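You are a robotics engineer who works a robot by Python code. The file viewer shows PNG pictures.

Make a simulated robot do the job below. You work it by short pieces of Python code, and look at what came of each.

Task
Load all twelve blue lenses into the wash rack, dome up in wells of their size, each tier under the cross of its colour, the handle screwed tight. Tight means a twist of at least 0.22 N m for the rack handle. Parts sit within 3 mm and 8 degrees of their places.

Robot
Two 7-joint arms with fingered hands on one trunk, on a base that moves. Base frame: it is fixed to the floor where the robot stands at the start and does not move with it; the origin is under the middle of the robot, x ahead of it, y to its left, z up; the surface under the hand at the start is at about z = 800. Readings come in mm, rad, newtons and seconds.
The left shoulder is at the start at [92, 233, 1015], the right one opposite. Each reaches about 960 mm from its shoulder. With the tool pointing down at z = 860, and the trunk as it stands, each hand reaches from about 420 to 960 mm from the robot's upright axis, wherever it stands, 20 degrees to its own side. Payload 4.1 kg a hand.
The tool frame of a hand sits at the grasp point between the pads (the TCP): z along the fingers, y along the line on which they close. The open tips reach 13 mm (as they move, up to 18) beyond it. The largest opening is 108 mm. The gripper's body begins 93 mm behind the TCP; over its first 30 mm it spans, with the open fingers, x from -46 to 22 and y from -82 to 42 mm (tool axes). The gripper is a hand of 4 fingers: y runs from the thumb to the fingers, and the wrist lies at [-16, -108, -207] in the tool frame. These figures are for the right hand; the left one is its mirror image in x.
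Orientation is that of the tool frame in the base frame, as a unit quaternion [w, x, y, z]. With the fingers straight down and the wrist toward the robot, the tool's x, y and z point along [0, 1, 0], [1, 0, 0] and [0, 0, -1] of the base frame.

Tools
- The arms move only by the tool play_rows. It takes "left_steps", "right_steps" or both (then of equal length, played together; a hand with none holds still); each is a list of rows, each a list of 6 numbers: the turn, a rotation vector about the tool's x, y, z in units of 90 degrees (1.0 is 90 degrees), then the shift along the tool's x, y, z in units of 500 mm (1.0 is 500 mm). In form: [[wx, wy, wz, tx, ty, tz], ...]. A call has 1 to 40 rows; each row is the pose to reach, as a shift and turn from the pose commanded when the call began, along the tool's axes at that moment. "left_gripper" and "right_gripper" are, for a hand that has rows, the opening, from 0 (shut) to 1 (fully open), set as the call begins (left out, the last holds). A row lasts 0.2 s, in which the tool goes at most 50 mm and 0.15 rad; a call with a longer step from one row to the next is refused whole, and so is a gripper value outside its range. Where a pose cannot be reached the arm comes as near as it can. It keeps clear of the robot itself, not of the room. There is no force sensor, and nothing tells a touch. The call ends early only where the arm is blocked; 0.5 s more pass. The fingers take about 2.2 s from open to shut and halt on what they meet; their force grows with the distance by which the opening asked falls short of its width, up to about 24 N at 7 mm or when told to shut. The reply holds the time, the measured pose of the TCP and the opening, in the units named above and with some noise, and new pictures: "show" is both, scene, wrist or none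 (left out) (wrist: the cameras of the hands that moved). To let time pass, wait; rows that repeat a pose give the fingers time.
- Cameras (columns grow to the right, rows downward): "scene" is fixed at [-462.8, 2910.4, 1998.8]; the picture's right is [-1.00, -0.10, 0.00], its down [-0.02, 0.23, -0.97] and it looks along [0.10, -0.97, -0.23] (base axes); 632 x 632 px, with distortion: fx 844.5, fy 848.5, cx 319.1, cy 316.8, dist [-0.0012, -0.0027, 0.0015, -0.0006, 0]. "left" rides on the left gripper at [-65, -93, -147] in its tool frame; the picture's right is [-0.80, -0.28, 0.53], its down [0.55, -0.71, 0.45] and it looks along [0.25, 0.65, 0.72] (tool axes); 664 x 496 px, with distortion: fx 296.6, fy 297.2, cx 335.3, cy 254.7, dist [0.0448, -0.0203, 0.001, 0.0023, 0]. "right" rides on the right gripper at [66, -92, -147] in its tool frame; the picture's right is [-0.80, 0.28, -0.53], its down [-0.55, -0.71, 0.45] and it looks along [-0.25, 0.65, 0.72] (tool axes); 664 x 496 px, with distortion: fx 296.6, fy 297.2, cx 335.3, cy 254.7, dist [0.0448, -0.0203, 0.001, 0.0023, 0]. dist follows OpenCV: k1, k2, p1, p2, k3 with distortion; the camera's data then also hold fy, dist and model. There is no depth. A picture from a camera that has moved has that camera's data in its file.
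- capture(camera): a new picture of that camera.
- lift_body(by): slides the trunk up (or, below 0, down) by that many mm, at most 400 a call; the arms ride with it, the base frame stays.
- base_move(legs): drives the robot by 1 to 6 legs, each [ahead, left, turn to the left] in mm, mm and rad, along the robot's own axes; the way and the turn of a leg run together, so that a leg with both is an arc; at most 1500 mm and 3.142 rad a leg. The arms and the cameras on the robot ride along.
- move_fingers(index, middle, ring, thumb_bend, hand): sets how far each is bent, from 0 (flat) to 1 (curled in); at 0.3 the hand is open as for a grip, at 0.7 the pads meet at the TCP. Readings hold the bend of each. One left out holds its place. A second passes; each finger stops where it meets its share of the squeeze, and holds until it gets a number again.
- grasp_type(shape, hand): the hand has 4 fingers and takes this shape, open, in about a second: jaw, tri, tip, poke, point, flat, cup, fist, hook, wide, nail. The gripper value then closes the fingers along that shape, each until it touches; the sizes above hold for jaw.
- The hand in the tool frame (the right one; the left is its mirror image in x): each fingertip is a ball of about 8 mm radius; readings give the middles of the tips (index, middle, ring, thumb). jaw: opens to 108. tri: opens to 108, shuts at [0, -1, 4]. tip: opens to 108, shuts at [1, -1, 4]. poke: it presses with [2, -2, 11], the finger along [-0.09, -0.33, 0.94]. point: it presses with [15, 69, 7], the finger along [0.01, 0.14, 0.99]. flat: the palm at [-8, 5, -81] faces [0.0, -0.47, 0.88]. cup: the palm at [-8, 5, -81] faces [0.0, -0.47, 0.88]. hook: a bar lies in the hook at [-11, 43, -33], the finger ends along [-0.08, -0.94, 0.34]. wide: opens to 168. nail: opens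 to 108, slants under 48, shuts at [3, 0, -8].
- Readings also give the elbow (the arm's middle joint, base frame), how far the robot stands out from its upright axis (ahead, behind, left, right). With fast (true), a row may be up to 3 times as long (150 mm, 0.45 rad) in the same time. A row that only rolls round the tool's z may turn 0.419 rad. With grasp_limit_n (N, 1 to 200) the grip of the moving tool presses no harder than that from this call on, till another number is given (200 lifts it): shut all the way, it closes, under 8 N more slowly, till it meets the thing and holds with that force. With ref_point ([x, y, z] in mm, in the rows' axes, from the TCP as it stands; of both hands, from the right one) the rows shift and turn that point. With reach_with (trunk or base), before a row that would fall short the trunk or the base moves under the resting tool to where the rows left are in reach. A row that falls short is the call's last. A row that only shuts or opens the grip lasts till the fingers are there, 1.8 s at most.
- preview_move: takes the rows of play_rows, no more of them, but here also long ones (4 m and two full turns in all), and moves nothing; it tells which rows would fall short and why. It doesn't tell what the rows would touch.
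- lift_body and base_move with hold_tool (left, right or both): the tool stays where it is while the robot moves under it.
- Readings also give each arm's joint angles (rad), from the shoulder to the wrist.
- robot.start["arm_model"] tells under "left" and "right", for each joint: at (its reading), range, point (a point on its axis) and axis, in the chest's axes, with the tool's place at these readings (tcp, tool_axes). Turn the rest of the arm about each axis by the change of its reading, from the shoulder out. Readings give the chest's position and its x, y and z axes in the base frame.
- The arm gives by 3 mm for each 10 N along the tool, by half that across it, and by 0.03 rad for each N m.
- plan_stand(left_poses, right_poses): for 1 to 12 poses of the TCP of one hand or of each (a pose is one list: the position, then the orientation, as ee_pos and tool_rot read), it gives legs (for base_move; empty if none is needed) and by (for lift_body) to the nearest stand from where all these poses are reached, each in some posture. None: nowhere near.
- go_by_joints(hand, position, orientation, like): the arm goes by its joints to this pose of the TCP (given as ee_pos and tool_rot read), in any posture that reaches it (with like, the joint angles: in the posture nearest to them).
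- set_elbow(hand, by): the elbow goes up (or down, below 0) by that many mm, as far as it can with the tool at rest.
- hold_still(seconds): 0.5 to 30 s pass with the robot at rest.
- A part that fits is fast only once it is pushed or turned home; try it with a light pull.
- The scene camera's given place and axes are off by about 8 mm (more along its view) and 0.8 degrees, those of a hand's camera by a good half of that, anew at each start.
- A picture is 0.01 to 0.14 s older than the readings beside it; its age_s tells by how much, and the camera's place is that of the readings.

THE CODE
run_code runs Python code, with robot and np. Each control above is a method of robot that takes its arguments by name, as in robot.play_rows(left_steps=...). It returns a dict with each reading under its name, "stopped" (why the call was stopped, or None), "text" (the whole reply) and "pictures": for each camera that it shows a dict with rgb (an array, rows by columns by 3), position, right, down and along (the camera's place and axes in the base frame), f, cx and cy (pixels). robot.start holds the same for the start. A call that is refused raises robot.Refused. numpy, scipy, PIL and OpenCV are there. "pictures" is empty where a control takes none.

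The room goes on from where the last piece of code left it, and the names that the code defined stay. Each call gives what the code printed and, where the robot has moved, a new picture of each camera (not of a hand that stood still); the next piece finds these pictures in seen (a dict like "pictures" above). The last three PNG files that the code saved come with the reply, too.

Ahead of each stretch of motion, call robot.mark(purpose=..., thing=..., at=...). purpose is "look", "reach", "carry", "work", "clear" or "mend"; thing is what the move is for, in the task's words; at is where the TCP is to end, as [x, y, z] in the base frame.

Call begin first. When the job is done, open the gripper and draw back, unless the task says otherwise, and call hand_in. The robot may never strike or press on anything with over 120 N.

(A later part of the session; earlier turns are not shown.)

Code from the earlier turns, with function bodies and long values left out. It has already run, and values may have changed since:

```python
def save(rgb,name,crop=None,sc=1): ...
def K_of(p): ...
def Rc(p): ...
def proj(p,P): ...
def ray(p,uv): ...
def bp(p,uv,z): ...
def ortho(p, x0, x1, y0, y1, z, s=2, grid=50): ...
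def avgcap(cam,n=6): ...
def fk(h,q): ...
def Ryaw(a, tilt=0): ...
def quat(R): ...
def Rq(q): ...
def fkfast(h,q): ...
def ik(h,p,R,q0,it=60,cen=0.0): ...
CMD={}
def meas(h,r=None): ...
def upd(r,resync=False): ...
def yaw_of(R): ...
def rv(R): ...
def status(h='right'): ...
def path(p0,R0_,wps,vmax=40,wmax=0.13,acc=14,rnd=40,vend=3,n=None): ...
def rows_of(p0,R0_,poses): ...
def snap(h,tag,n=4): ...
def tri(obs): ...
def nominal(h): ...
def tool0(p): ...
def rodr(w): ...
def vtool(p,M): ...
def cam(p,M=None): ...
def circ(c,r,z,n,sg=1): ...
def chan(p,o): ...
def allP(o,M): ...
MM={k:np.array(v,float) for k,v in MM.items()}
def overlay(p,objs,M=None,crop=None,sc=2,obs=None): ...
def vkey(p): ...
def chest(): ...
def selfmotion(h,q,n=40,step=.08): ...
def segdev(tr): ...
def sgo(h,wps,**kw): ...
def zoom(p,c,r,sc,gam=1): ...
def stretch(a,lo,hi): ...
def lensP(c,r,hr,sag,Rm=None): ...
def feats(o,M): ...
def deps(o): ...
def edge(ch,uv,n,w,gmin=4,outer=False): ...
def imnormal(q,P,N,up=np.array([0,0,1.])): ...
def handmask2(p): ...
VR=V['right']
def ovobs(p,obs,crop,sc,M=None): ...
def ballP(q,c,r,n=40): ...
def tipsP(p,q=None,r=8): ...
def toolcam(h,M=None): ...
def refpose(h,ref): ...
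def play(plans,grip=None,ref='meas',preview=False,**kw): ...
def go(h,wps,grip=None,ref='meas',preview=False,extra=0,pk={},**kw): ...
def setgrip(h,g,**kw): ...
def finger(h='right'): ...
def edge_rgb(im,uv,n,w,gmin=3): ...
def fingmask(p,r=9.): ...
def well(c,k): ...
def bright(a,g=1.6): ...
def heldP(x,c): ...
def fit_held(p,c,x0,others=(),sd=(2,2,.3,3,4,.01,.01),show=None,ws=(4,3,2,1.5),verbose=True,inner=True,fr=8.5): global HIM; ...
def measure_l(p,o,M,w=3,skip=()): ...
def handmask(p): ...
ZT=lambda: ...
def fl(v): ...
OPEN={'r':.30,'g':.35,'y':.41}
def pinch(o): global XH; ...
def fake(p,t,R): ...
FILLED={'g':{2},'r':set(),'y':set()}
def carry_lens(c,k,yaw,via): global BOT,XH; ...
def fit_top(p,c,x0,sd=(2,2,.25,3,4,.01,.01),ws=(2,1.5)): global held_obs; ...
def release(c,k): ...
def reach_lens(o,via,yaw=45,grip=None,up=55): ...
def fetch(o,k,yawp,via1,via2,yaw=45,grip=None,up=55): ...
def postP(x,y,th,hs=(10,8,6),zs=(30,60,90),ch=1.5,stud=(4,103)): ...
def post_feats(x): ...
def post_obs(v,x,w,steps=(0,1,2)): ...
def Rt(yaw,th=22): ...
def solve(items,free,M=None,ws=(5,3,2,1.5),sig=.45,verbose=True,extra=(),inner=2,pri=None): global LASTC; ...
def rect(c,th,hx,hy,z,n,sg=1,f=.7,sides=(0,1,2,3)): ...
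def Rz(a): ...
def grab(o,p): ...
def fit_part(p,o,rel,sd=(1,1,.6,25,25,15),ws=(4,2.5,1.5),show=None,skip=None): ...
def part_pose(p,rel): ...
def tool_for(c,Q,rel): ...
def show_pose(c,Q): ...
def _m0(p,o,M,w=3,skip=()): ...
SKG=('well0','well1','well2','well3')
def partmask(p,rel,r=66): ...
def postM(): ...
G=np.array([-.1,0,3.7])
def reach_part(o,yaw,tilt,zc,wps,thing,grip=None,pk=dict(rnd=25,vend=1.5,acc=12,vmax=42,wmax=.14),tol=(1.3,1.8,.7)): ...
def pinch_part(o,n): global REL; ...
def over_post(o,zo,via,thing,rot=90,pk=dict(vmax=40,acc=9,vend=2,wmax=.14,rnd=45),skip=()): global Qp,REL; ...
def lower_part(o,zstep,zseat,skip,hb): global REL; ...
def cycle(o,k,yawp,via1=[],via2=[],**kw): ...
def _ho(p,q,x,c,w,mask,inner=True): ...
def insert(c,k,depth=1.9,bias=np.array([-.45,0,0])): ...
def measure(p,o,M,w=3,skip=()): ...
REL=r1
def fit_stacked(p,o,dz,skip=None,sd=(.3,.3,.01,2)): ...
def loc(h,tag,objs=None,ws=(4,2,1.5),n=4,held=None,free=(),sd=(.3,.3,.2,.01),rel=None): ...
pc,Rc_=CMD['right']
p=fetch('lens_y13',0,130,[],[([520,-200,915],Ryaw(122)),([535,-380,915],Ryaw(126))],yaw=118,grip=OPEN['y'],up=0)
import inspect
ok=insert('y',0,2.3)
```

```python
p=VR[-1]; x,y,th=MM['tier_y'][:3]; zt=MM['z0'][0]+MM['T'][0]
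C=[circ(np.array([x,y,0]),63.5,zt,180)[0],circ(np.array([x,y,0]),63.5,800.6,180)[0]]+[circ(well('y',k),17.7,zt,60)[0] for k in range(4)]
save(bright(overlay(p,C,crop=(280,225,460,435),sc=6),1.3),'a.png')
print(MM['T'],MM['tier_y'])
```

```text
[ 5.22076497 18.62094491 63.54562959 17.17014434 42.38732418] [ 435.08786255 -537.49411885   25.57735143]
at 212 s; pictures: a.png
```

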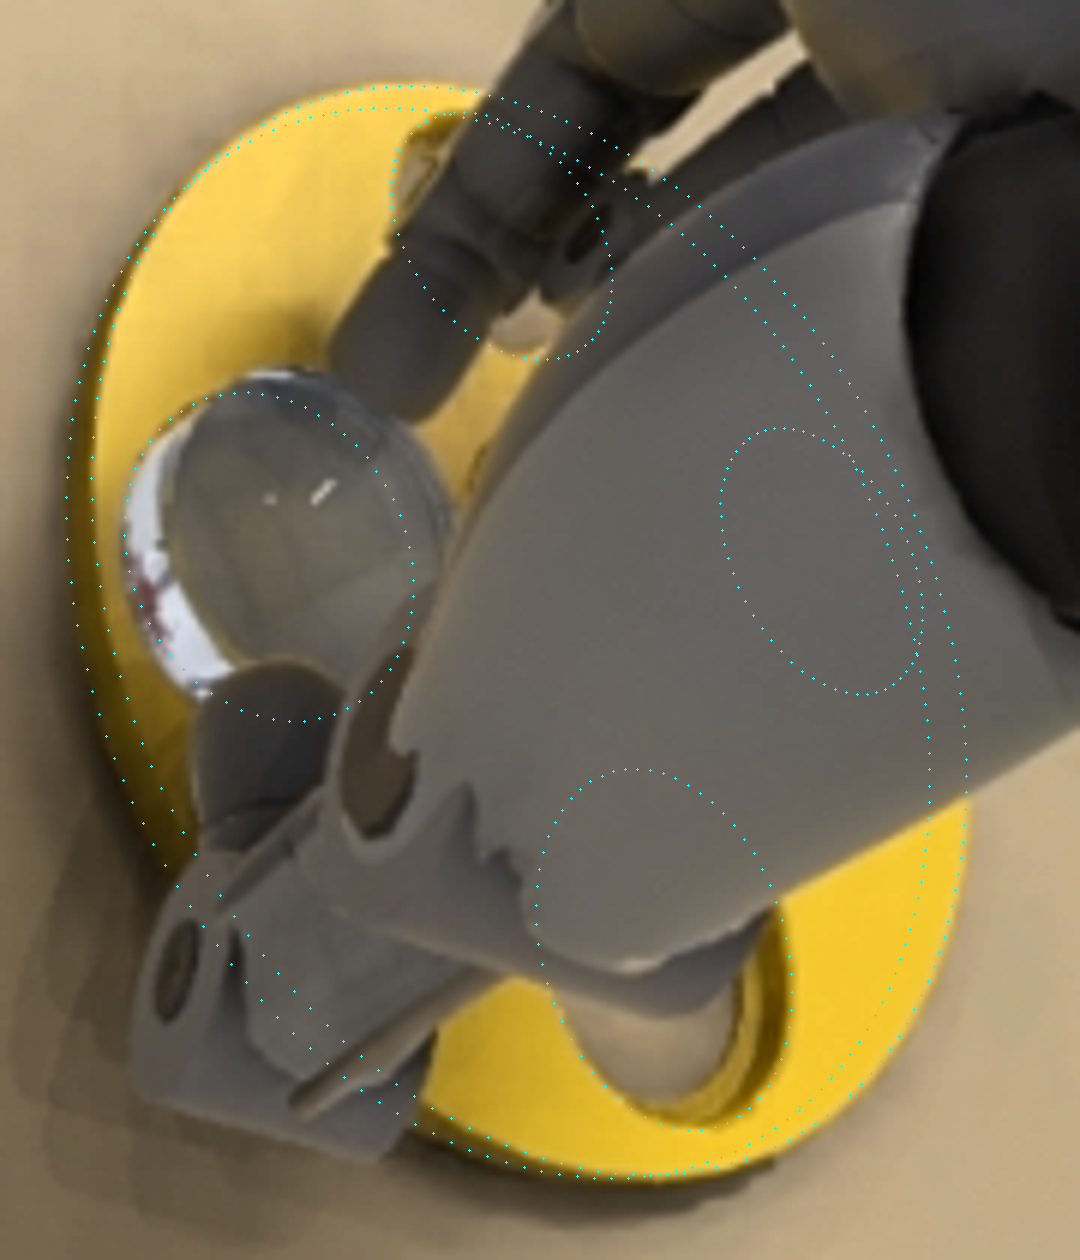

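```python
ok=insert('y',2,2.3); print(ok)
if ok: release('y',2)
```

```text
tips [[1.3, 22.5, -8.1], [-8.4, -3.9, -58.3], [-27.5, -6.5, -69.1], [0.1, -24.5, -8.3]] w 28.3 bend [0.68, 0.98, 1.0, 0.27]
in vis [ 421.26 -574.58  808.68] yaw 129.89 z [-0.0053  0.0019] d [ 0.6  0.3 -0.6 -0.1  0.   0.3] +- [0.23 0.27 0.17] n 42 vis-cmd [ 1.06 -1.41  0.35] [-0.34 -0.11 -0.15]
held [ 2.67 -1.01 -7.95  1.34 -0.47 12.   -0.  ] +- [0.12 0.2  0.25 0.65 0.79 0.01 0.01] n [21] rms 0.11 bottom [ 2.57 -1.29  4.05] mid [ 0.7 -1.  -8.2]
lens bottom - well [-0.46  0.33 -1.98] tilt 1.1 shift in pinch [ 0.25 -0.55  0.01 -0.73  0.88]
True
rel vis [ 421.1  -574.6   808.89] yaw 129.87 z [-0.0052  0.002 ] d [ 0.4  0.3 -0.7 -0.1  0.2  0.2] +- [0.23 0.27 0.17] n 43 vis-cmd [ 0.9  -1.43  0.55] [-0.23 -0.09 -0.04]
held [ 3.1  -2.13 -5.93 -3.56  1.97 12.    0.  ] +- [0.21 0.36 0.58 0.59 0.62 0.01 0.01] n [47] rms 0.24 bottom [ 3.52 -1.38  6.04] mid [-1.  -0.8 -7.2]
seated: rim top - well [-0.18 -0.62  8.2 ] tilt 4.4
at 215 s; pictures: scene, right, b.png, c.png
```

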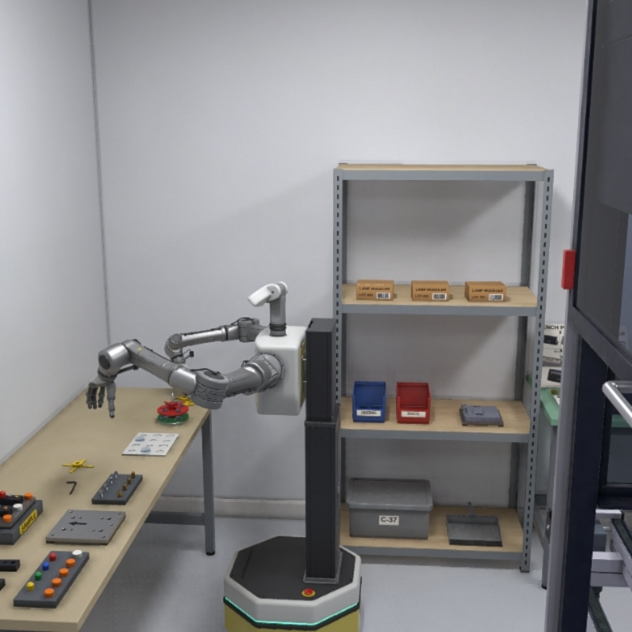

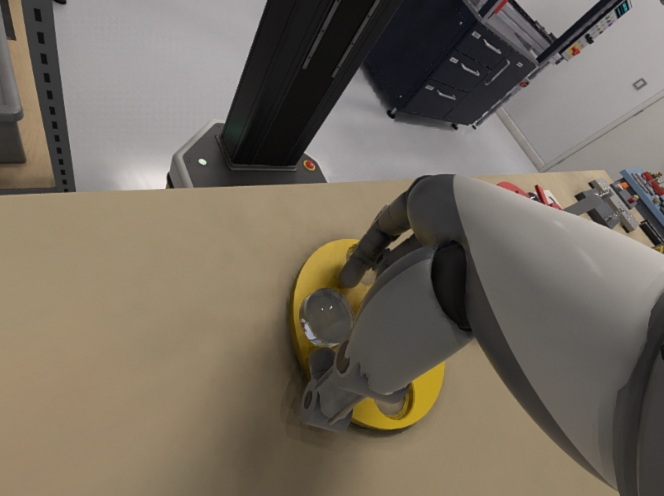

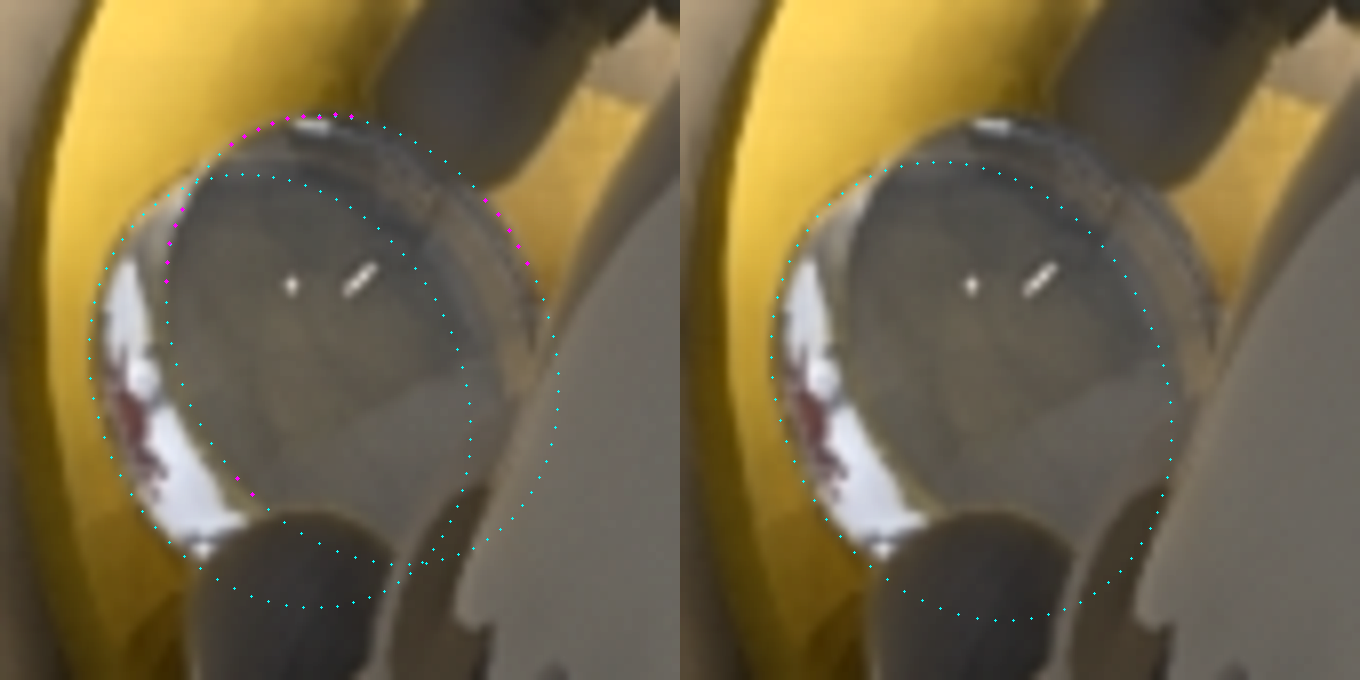

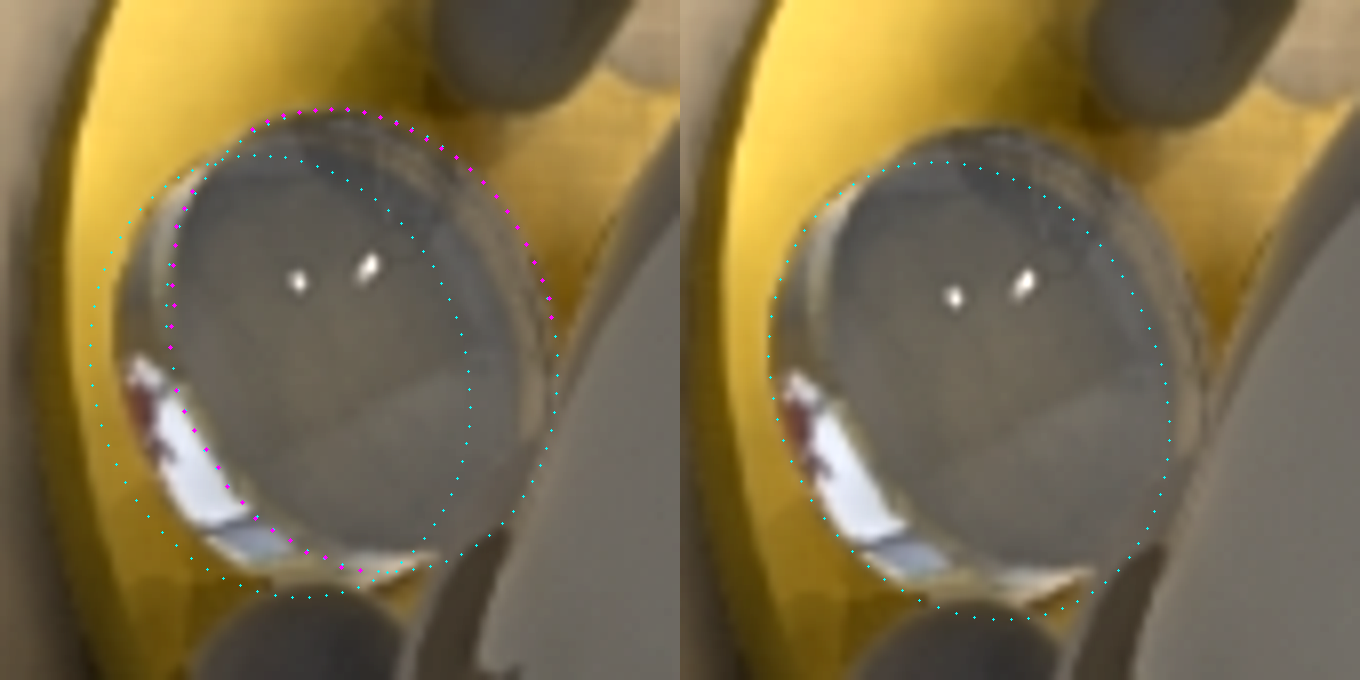

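```python
cycle('lens_y22',1,72,via1=[([535,-380,915],Ryaw(105)),([520,-200,915],Ryaw(85))],via2=[([520,-200,915],Ryaw(74)),([530,-380,915],Ryaw(73))],yaw=75)
```

```text
pre vis [489.88 -60.39 809.22] yaw 75.03 z [-0.0035 -0.0045] d [-0.8 -0.5  0.6 -0.2  0.8 -0.7] +- [0.05 0.05 0.09] n 131 vis-cmd [-0.5   1.09  0.55]
err tool [-0.77 -0.92  1.25] elbow [352.9, -490.7, 1010.2] [ 1.16  0.53 -1.23  1.84  1.13 -0.96  0.21]
pre2 vis [491.03 -62.23 808.64] yaw 74.98 z [-0.0028 -0.0026] d [ 0.4 -0.   0.6 -0.1  0.2  0.3] +- [0.05 0.04 0.09] n 142 vis-cmd [0.14 0.33 1.22]
err tool [0.82 0.56 0.67]
tips [[1.0, 21.6, -8.0], [-9.1, -4.6, -53.8], [-27.1, -6.2, -61.8], [-0.2, -23.2, -8.5]] w 30.5 bend [0.68, 0.95, 0.97, 0.3]
pinch vis [490.73 -62.27 808.05] yaw 75.02 z [-0.003  -0.0042] d [-0.4  0.1  0.2  0.2  0.3  0.5] +- [0.06 0.04 0.1 ] n 135 vis-cmd [-0.16  0.29  0.63]
expected in hand [ 1.35  0.94 -7.9   0.    0.   12.    0.  ]
tips [[1.0, 21.6, -8.0], [-9.0, -2.6, -62.9], [-28.3, -4.3, -71.0], [-0.2, -23.2, -8.5]] w 29.3 bend [0.69, 1.0, 1.0, 0.29]
near vis [ 396.03 -524.66  815.06] yaw 71.87 z [-0.0051 -0.0013] d [ 0.9  0.6  0.4 -1.8  0.8 -0.6] +- [0.18 0.21 0.12] n 142 vis-cmd [ 0.58 -0.28  1.13] [-0.22 -0.15 -0.05]
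held [ 1.28  0.37 -7.81  0.1  -0.75 12.   -0.  ] +- [0.11 0.18 0.24 1.06 0.59 0.01 0.01] n [35] rms 0.16 bottom [1.12 0.35 4.19] mid [ 0.4 -0.8 -8.2]
lens bottom - well [ 0.67 -0.4   4.25] elbow [83.8, -767.1, 1146.3]
tips [[0.8, 21.1, -8.5], [-9.0, -2.6, -62.9], [-28.3, -4.3, -71.0], [-0.2, -23.2, -8.5]] w 29.1 bend [0.69, 1.0, 1.0, 0.29]
in vis [ 395.27 -524.97  807.75] yaw 71.91 z [-0.0043 -0.0015] d [ 0.2  0.7 -0.5 -0.6  0.9 -0.5] +- [0.18 0.21 0.11] n 143 vis-cmd [ 0.91 -1.    0.38] [-0.06 -0.4   0.11]
held [ 1.31  0.29 -7.8   0.74 -2.16 12.   -0.  ] +- [0.12 0.2  0.25 0.72 0.91 0.01 0.01] n [18] rms 0.16 bottom [0.86 0.14 4.19] mid [ 0.3 -1.  -8.5]
lens bottom - well [ 0.18 -0.53 -3.06] tilt 2.1 shift in pinch [ 0.03 -0.08  0.01  0.64 -1.4 ]
True
rel vis [ 394.94 -525.21  807.9 ] yaw 71.90 z [-0.0042 -0.0001] d [ 0.2  0.5 -0.4 -0.9  0.9 -0.7] +- [0.18 0.22 0.11] n 136 vis-cmd [ 0.58 -1.24  0.53] [-0.02 -0.2   0.13]
held [ 0.9   0.38 -5.65 -1.67  0.01 12.    0.  ] +- [0.22 0.41 0.66 1.05 0.83 0.01 0.01] n [30] rms 0.25 bottom [0.9  0.73 6.34] mid [-0.4  0.8 -8.4]
seated: rim top - well [-0.02 -0.23  6.93] tilt 1.6
at 228 s; pictures: scene, right, a.png, b.png, c.png
```

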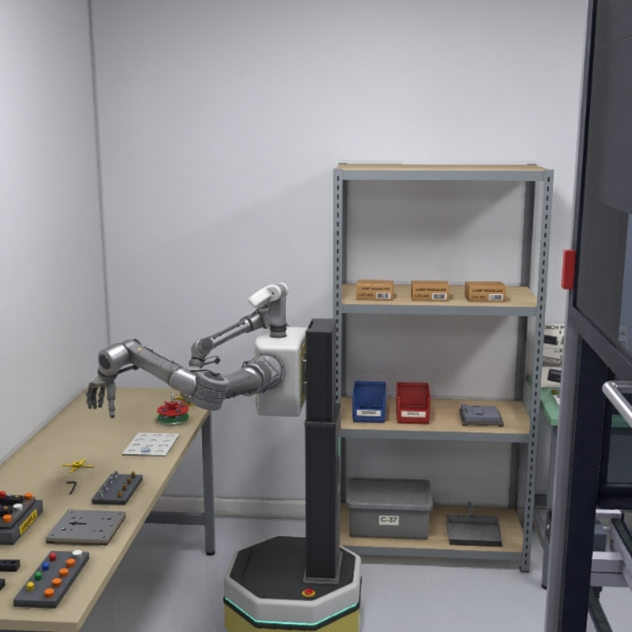

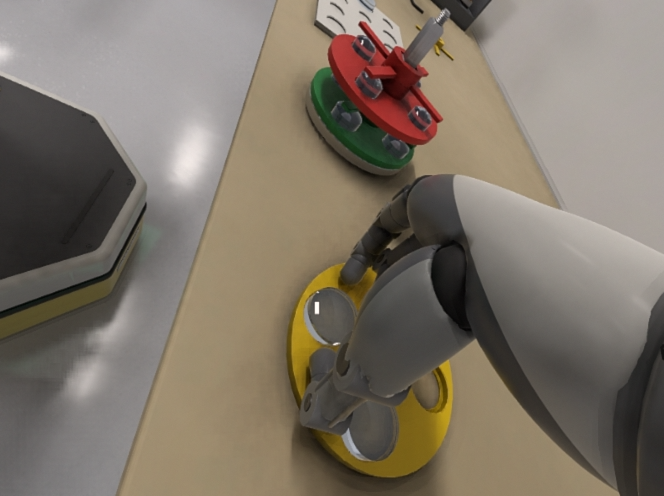

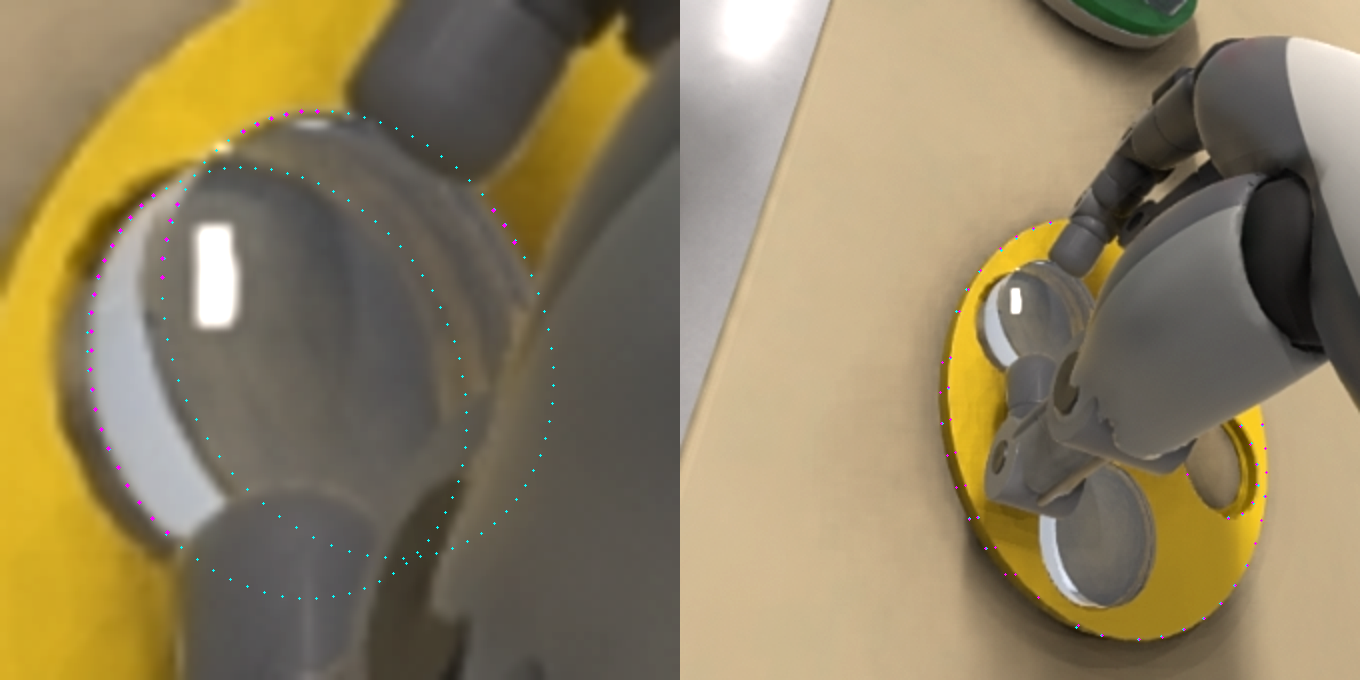

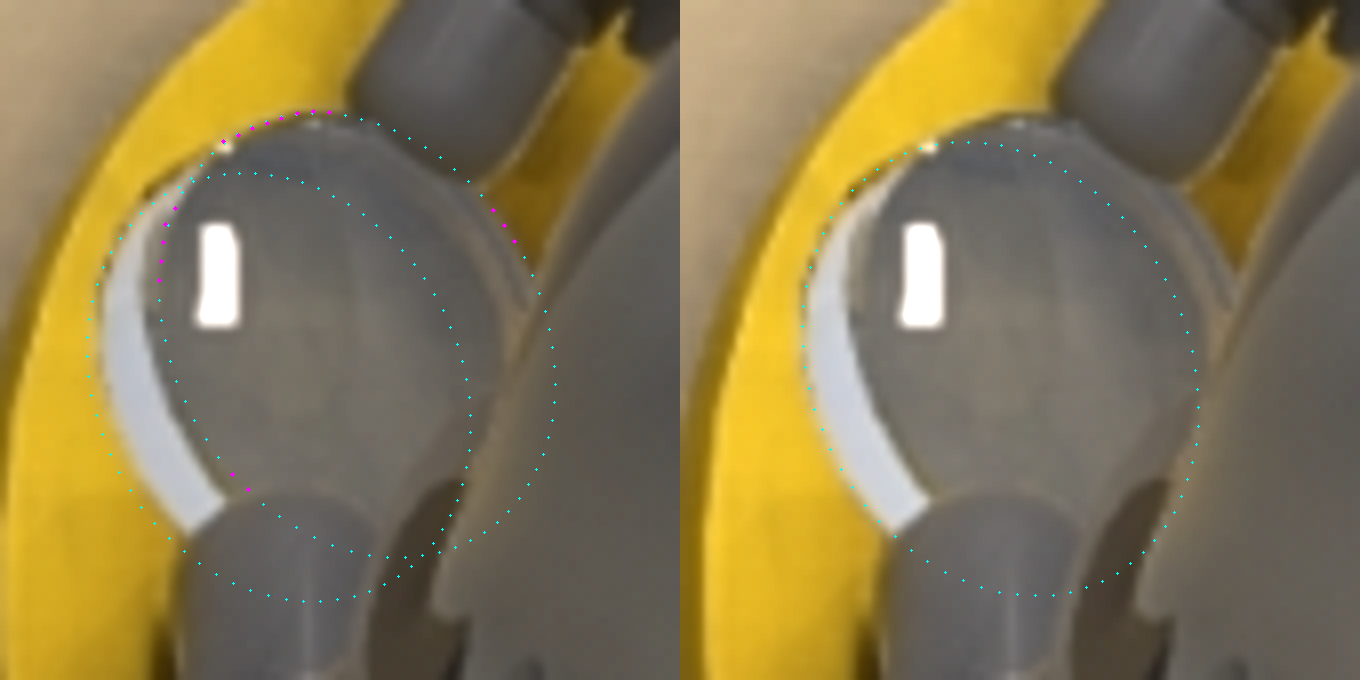

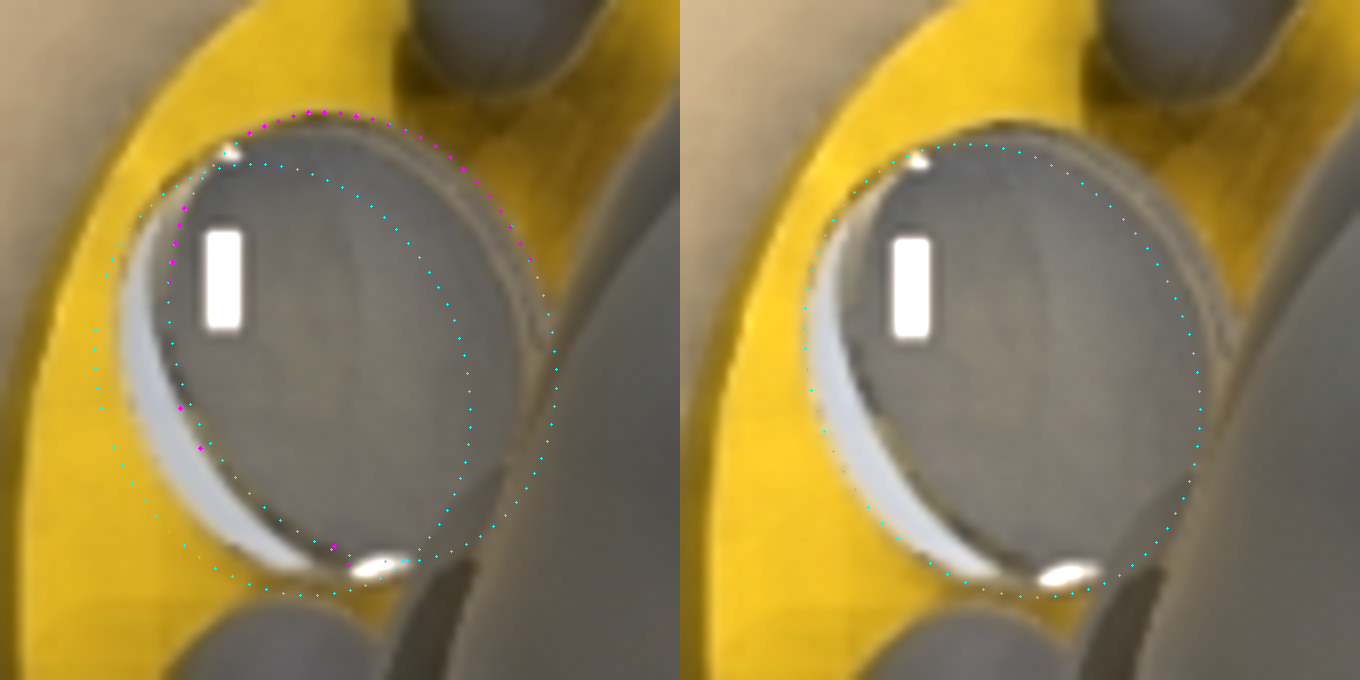

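```python
cycle('lens_y10',3,74,via1=[([530,-380,915],Ryaw(73)),([520,-200,915],Ryaw(74))],via2=[([520,-200,915],Ryaw(75)),([535,-380,915],Ryaw(74))],yaw=75)
```

```text
pre vis [436.65  40.96 809.52] yaw 75.05 z [-0.0024 -0.0036] d [ 0.4 -0.5 -0.3  0.   0.1 -0.1] +- [0.08 0.17 0.2 ] n 21 vis-cmd [-0.68 -0.87  0.84]
err tool [-0.44  1.03  1.54] elbow [362.7, -407.9, 1003.2] [ 1.21  0.31 -1.3   1.8   0.98 -1.    0.43]
pre2 vis [438.2   42.39 808.47] yaw 75.08 z [-0.0023 -0.0022] d [-0.4  0.1  0.1  0.   0.  -0.2] +- [0.07 0.16 0.19] n 23 vis-cmd [ 0.18 -0.32  1.33]
err tool [ 0.7  -0.77  0.5 ]
tips [[2.1, 20.8, -8.1], [-9.9, -4.2, -57.1], [-27.6, -7.0, -66.0], [-0.4, -22.9, -8.8]] w 29.5 bend [0.7, 0.97, 0.98, 0.29]
pinch vis [438.12  41.6  807.61] yaw 74.96 z [-0.0025 -0.0041] d [ 0.2  0.5  0.4 -0.  -0.   0.1] +- [0.07 0.21 0.22] n 14 vis-cmd [ 0.1  -1.11  0.47]
expected in hand [ 1.63  0.28 -8.33  0.    0.   12.    0.  ]
tips [[2.1, 20.8, -8.1], [-8.8, -3.7, -62.9], [-27.1, -4.4, -70.4], [-0.4, -22.9, -8.8]] w 29.0 bend [0.69, 1.0, 1.0, 0.29]
near vis [ 475.09 -554.62  813.89] yaw 74.04 z [-0.0011 -0.0014] d [ 0.8  0.5 -0.  -0.2 -0.1 -0.3] +- [0.19 0.23 0.13] n 175 vis-cmd [ 0.01 -1.2   0.4 ] [-0.07 -0.03  0.12]
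held [ 1.15 -0.58 -8.41  0.59  4.13 12.    0.  ] +- [0.14 0.18 0.25 0.89 1.03 0.01 0.01] n [38] rms 0.35 bottom [ 2.01 -0.7   3.56] mid [ 0.8 -1.  -8.4]
lens bottom - well [-1.19 -2.26  3.7 ] elbow [134.1, -748.6, 1105.8]
HOLD [-1.19154931 -2.25705258  3.70375279] [ 1.14925246 -0.57507268 -8.40646346  0.58836362  4.12994607 12.00066697  0.00066382]
at 239 s; pictures: scene, right, a.png
```

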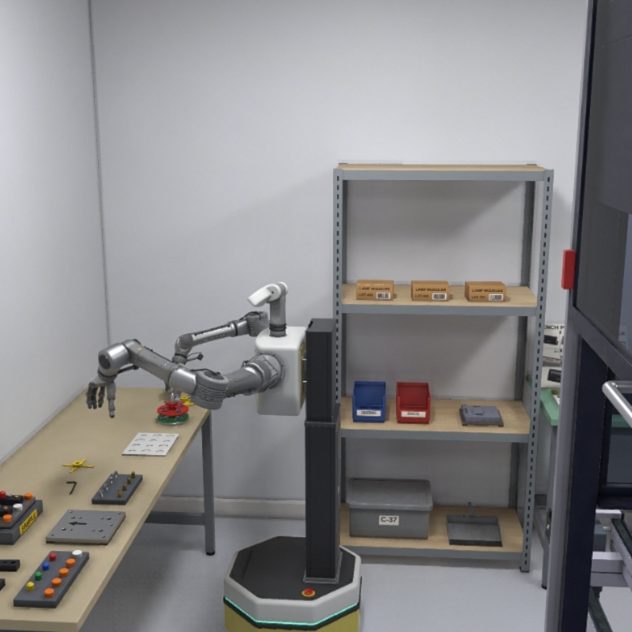

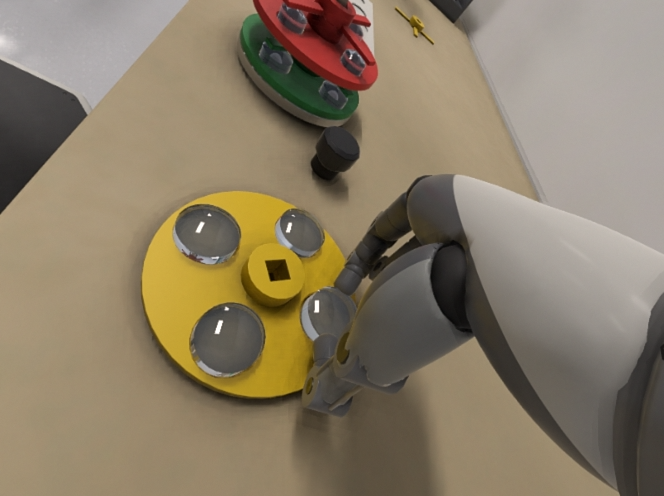

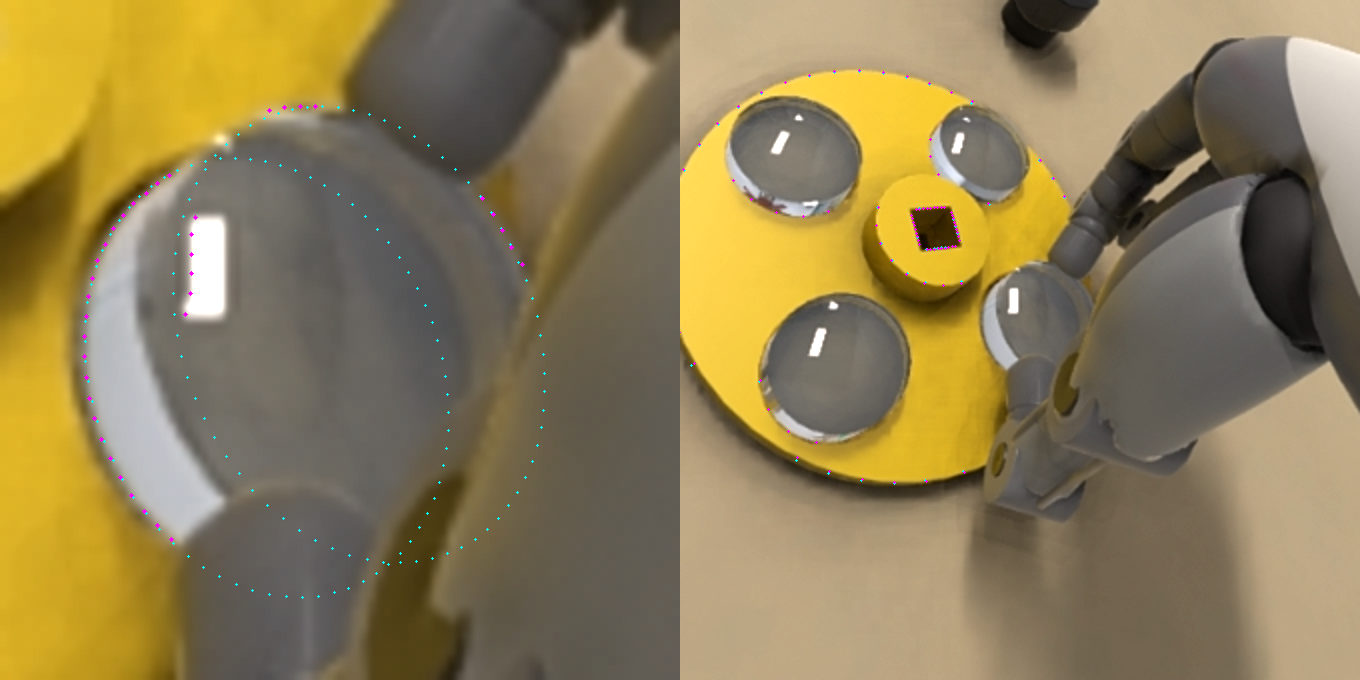

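```python
p=VR[-1]; x0=np.array([1.6,-.2,-8.3,0,0,12,0])
XH,BOT,up=fit_held(p,'y',x0,sd=(2,2,.25,.7,.4,.01,.01),ws=(2,1.5,1.2)); t,R=vtool(p,MM)
print('lens bottom - well',np.round(t+R@BOT-well('y',3),2))
save(HIM,'a.png')
```

```text
held [ 1.6  -0.32 -8.18  0.33 -0.08 12.   -0.  ] +- [0.1  0.16 0.24 0.62 0.35 0.01 0.01] n [35] rms 0.22 bottom [ 1.58 -0.39  3.82] mid [ 0.8 -1.  -8.4]
lens bottom - well [-0.69 -2.08  3.44]
at 239 s; pictures: a.png
```

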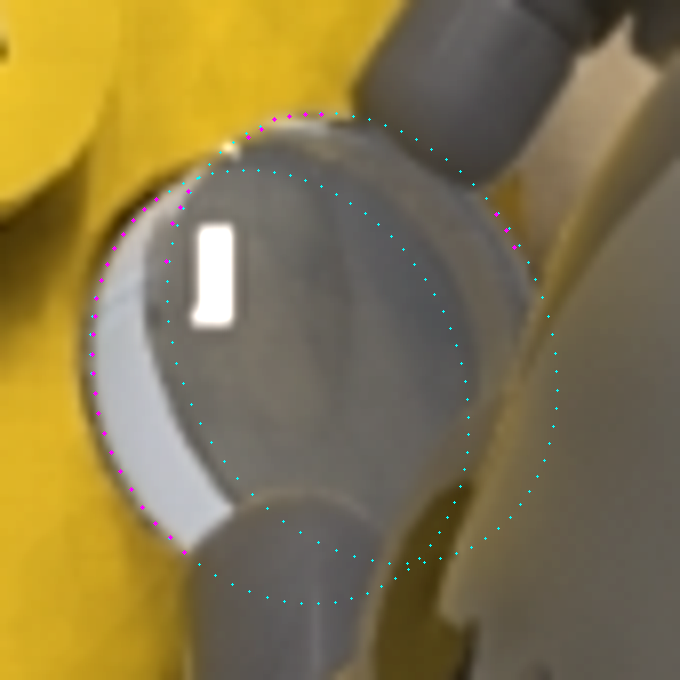

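```python
ok=insert('y',3,2.3); print(ok)
if ok: release('y',3)
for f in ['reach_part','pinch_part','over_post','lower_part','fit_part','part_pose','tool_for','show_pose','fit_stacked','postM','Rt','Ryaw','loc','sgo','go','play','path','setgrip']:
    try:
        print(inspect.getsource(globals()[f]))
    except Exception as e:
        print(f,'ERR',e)
print(SKG,G,REL)
```

```text
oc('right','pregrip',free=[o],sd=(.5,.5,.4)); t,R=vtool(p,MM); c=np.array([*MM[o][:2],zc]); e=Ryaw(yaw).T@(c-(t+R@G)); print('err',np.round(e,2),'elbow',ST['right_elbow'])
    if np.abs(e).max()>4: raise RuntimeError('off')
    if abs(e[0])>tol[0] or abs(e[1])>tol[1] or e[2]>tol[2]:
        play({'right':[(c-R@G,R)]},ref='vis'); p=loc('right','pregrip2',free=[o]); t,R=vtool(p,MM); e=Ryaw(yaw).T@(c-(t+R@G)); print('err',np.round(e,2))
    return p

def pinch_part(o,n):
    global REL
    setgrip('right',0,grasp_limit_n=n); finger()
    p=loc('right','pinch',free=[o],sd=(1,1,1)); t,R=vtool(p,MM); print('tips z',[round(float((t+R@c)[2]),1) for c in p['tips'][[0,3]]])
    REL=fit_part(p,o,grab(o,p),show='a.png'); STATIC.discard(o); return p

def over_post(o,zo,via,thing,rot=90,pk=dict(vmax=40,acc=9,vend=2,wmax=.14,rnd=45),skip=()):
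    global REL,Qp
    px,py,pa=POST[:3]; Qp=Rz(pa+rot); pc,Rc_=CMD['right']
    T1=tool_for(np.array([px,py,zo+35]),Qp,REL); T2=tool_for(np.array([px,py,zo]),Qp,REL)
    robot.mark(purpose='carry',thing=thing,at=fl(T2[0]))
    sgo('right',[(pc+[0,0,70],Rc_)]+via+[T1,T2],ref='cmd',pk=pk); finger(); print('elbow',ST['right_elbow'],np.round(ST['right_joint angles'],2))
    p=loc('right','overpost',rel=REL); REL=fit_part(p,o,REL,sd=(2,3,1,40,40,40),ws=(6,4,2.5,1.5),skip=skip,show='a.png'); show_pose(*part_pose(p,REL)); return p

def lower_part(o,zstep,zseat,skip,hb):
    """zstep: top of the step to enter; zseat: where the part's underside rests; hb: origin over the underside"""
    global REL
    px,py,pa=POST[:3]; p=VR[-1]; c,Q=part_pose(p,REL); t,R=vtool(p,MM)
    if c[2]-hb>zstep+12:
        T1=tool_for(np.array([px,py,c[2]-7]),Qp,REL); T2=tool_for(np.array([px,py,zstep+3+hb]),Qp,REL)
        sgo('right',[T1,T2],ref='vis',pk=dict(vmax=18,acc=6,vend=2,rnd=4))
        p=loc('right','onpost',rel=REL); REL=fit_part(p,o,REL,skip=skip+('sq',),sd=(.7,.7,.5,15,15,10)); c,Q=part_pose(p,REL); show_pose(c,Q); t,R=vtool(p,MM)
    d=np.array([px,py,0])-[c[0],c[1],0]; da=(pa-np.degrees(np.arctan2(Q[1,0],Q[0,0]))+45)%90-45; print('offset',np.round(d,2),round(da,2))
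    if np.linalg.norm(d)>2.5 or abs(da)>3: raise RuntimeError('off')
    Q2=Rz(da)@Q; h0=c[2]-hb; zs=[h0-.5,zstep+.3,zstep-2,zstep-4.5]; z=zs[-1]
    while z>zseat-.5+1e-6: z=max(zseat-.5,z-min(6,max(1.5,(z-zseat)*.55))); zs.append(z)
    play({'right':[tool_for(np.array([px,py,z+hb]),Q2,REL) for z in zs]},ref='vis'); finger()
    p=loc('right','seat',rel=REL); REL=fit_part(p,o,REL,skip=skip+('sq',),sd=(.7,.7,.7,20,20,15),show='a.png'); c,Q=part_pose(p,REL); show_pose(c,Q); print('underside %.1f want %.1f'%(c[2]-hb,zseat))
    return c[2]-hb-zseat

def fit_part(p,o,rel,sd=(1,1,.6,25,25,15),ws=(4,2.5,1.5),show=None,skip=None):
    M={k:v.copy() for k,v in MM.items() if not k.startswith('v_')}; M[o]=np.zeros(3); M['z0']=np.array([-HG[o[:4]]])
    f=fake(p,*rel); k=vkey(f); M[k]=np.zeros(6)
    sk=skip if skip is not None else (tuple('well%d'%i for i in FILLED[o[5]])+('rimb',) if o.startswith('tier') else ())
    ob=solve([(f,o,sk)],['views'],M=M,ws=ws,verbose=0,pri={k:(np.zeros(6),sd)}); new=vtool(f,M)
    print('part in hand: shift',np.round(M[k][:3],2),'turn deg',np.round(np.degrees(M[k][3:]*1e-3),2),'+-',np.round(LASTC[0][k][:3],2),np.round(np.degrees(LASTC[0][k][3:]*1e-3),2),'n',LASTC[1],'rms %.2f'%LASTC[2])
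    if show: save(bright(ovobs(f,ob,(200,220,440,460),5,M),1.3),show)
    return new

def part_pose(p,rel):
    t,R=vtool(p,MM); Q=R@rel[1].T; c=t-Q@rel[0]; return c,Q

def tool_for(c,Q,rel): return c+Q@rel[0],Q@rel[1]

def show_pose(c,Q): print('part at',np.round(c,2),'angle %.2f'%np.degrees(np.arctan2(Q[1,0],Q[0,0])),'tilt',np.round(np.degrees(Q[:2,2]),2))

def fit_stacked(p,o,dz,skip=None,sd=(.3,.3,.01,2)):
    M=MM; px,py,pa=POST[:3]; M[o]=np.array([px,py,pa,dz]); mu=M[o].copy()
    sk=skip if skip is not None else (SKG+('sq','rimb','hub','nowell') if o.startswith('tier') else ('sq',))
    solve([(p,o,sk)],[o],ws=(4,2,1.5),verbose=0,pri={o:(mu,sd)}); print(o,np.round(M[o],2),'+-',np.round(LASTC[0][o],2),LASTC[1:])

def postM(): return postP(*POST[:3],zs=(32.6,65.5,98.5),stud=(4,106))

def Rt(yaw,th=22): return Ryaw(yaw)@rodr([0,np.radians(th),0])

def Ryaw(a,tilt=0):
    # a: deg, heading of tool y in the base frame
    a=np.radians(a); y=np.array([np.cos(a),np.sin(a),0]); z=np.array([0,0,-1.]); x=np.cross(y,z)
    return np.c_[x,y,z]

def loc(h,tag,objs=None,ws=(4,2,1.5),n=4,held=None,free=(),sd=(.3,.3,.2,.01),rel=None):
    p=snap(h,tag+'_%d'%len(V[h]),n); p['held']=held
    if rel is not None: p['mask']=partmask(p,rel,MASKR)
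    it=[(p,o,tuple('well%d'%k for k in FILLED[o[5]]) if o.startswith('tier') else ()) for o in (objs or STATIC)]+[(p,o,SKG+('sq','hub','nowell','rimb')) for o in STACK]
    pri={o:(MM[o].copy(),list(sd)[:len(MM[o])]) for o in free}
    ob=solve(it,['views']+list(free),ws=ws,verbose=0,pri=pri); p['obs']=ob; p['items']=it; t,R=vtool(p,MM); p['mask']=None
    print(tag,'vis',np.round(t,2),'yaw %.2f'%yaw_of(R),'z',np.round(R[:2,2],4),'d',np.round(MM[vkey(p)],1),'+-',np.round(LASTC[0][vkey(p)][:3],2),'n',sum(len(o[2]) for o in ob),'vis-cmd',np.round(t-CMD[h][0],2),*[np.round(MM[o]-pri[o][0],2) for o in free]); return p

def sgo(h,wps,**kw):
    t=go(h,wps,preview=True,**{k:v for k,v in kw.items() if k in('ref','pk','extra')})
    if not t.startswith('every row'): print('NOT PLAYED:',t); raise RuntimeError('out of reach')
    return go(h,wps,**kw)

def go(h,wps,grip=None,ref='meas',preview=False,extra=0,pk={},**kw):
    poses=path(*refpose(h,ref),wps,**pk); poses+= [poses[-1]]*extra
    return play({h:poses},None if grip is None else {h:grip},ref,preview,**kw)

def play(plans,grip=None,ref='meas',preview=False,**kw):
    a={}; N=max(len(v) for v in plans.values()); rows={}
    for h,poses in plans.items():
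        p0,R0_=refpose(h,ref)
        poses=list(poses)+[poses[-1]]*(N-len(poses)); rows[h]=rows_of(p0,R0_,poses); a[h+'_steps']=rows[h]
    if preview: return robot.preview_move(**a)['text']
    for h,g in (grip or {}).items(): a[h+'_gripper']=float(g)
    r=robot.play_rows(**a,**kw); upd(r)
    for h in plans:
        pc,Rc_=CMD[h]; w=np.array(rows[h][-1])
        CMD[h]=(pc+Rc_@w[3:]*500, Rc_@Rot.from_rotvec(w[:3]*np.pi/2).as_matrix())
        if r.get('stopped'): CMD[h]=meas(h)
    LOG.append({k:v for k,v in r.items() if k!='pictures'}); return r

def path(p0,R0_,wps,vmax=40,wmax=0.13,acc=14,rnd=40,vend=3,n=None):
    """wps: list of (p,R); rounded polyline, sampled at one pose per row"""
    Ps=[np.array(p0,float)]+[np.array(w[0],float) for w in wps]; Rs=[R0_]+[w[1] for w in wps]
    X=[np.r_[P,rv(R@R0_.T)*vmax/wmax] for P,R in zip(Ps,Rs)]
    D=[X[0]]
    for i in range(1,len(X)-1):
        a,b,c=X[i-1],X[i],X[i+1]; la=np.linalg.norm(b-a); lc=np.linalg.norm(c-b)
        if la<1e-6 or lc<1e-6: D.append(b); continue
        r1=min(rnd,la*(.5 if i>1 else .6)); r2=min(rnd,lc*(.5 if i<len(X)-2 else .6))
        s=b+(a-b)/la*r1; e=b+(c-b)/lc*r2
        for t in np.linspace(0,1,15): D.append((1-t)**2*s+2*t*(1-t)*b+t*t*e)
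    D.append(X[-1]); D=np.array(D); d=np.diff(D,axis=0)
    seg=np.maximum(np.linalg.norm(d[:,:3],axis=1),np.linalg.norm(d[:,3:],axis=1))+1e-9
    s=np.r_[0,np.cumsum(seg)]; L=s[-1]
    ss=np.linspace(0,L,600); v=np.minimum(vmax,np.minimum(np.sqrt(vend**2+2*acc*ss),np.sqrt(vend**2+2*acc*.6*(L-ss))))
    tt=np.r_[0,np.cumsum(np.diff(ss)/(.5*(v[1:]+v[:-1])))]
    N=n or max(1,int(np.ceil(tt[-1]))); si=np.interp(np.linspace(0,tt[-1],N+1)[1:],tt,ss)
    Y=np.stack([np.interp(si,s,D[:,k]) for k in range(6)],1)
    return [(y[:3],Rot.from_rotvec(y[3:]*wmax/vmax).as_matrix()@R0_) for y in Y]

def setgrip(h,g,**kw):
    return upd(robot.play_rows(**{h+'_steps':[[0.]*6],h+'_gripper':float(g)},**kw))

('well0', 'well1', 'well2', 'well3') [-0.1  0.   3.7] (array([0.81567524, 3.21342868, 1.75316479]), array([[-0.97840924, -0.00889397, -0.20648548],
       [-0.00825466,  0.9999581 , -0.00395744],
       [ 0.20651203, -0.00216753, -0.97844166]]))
at 243 s; pictures: scene, right, b.png, c.png
```

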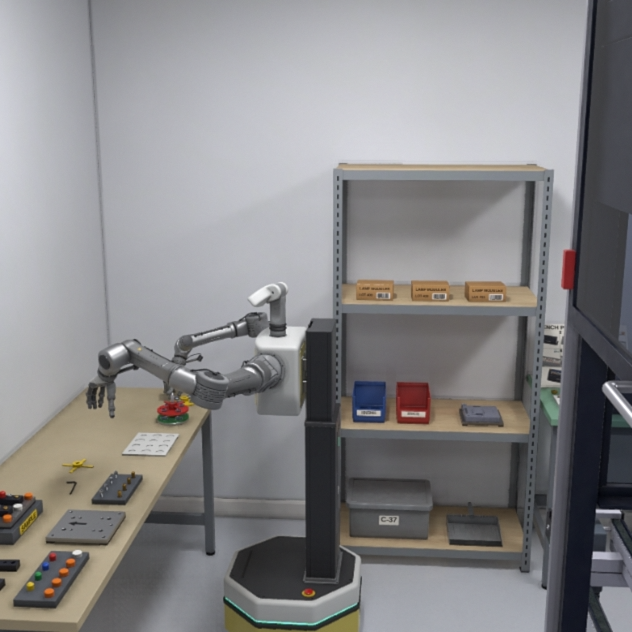

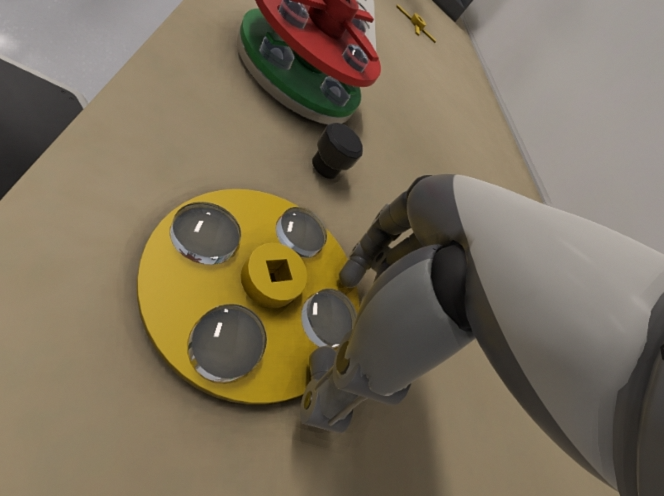

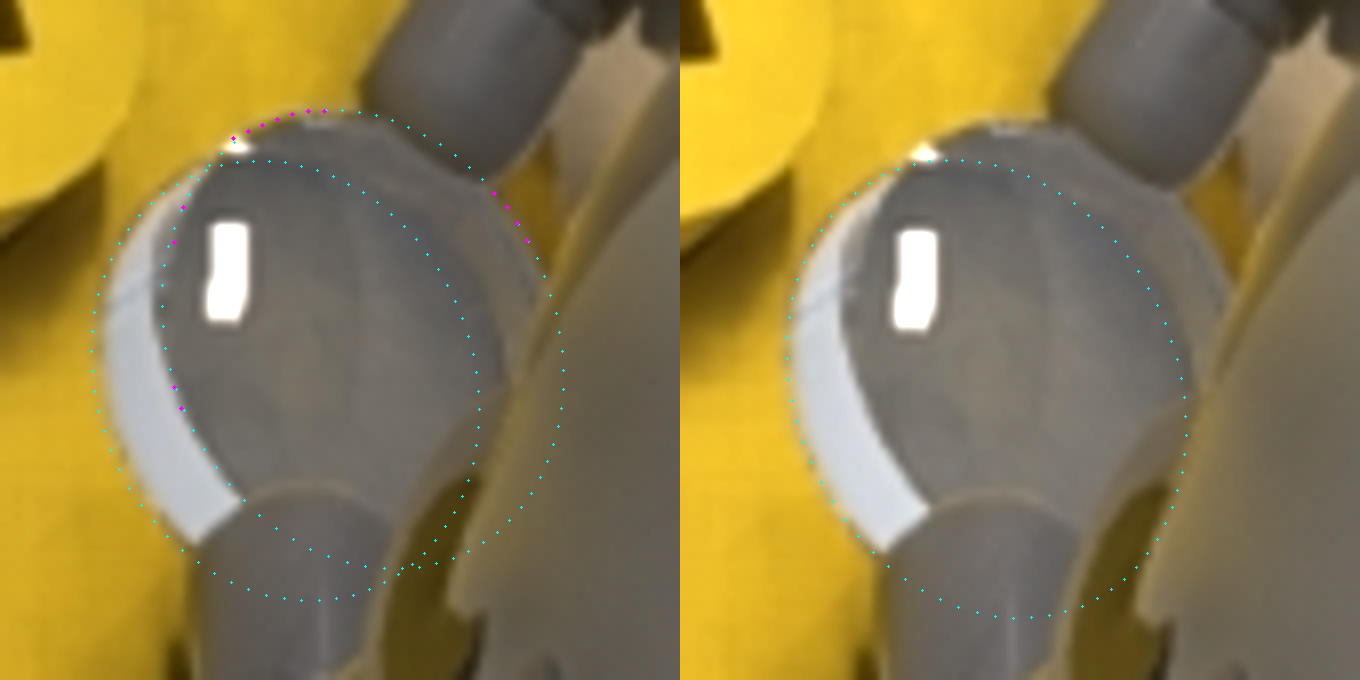

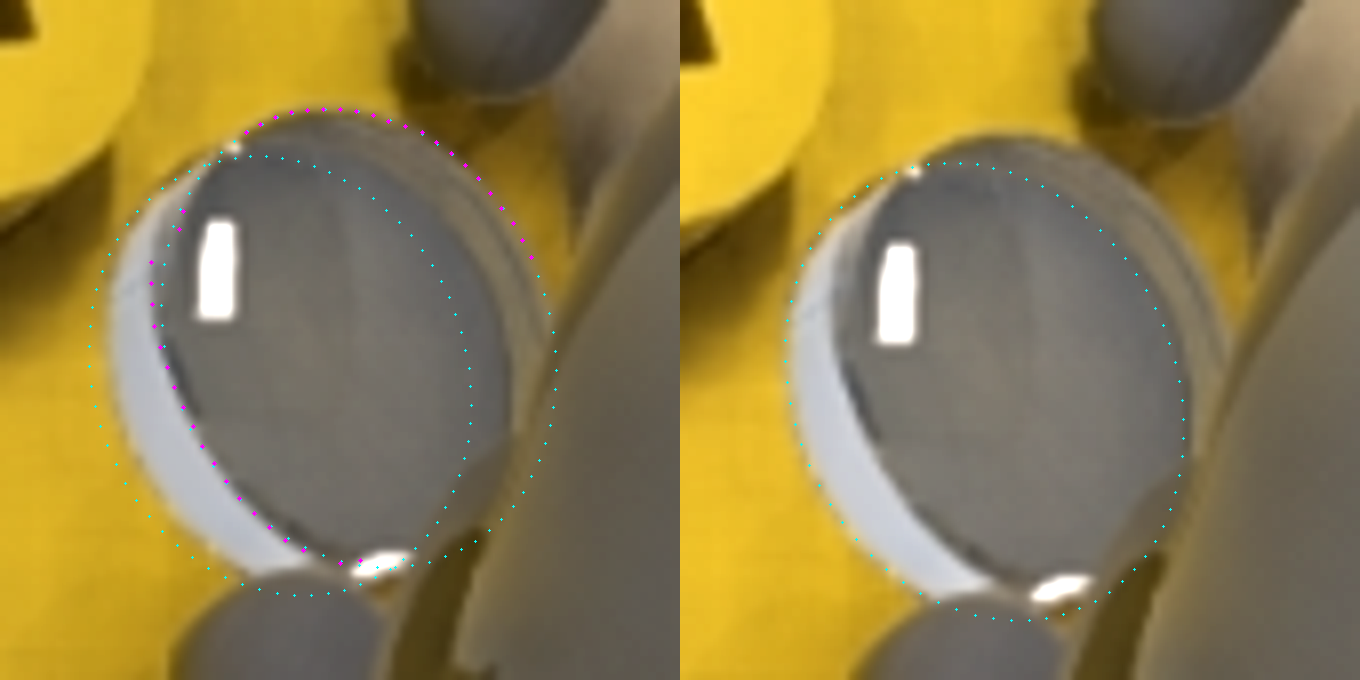

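```python
p=VR[-1]; W=well('y',3); t,R=vtool(p,MM); print(t,FILLED,MM['tier_y'])
x0=np.r_[R.T@(W+[0,0,8.7]-t),0,0,12,0]; x,bot,up=fit_top(p,'y',x0,sd=(.5,.5,2,4,4,.01,.01),ws=(3,2,1.5))
print('seated: rim top - well',np.round(t+R@x[:3]-W,2),'tilt %.1f'%np.degrees(np.arccos((R@up)[2])))
C=[circ(well('y',k),17,well('y',k)[2]+7.5,60)[0] for k in range(4)]+[circ(well('y',k),17.7,well('y',k)[2],60)[0] for k in range(4)]
save(bright(overlay(p,C,crop=(160,190,370,395),sc=7),1.3),'a.png')
```

```text
[ 476.12745333 -551.31682675  808.52686354] {'g': {0, 1, 2, 3}, 'r': {0, 1, 2, 3}, 'y': {0, 1, 2, 3}} [ 434.2974004  -538.31831883   25.85115155]
held [ 1.46 -1.61 -5.99 -3.56  0.2  12.    0.  ] +- [0.23 0.38 0.61 0.63 0.85 0.01 0.01] n [42] rms 0.30 bottom [ 1.5  -0.87  5.98] mid [-0.4  0.2 -8.5]
seated: rim top - well [-0.05 -0.24  7.9 ] tilt 3.5
at 243 s; pictures: a.png
```

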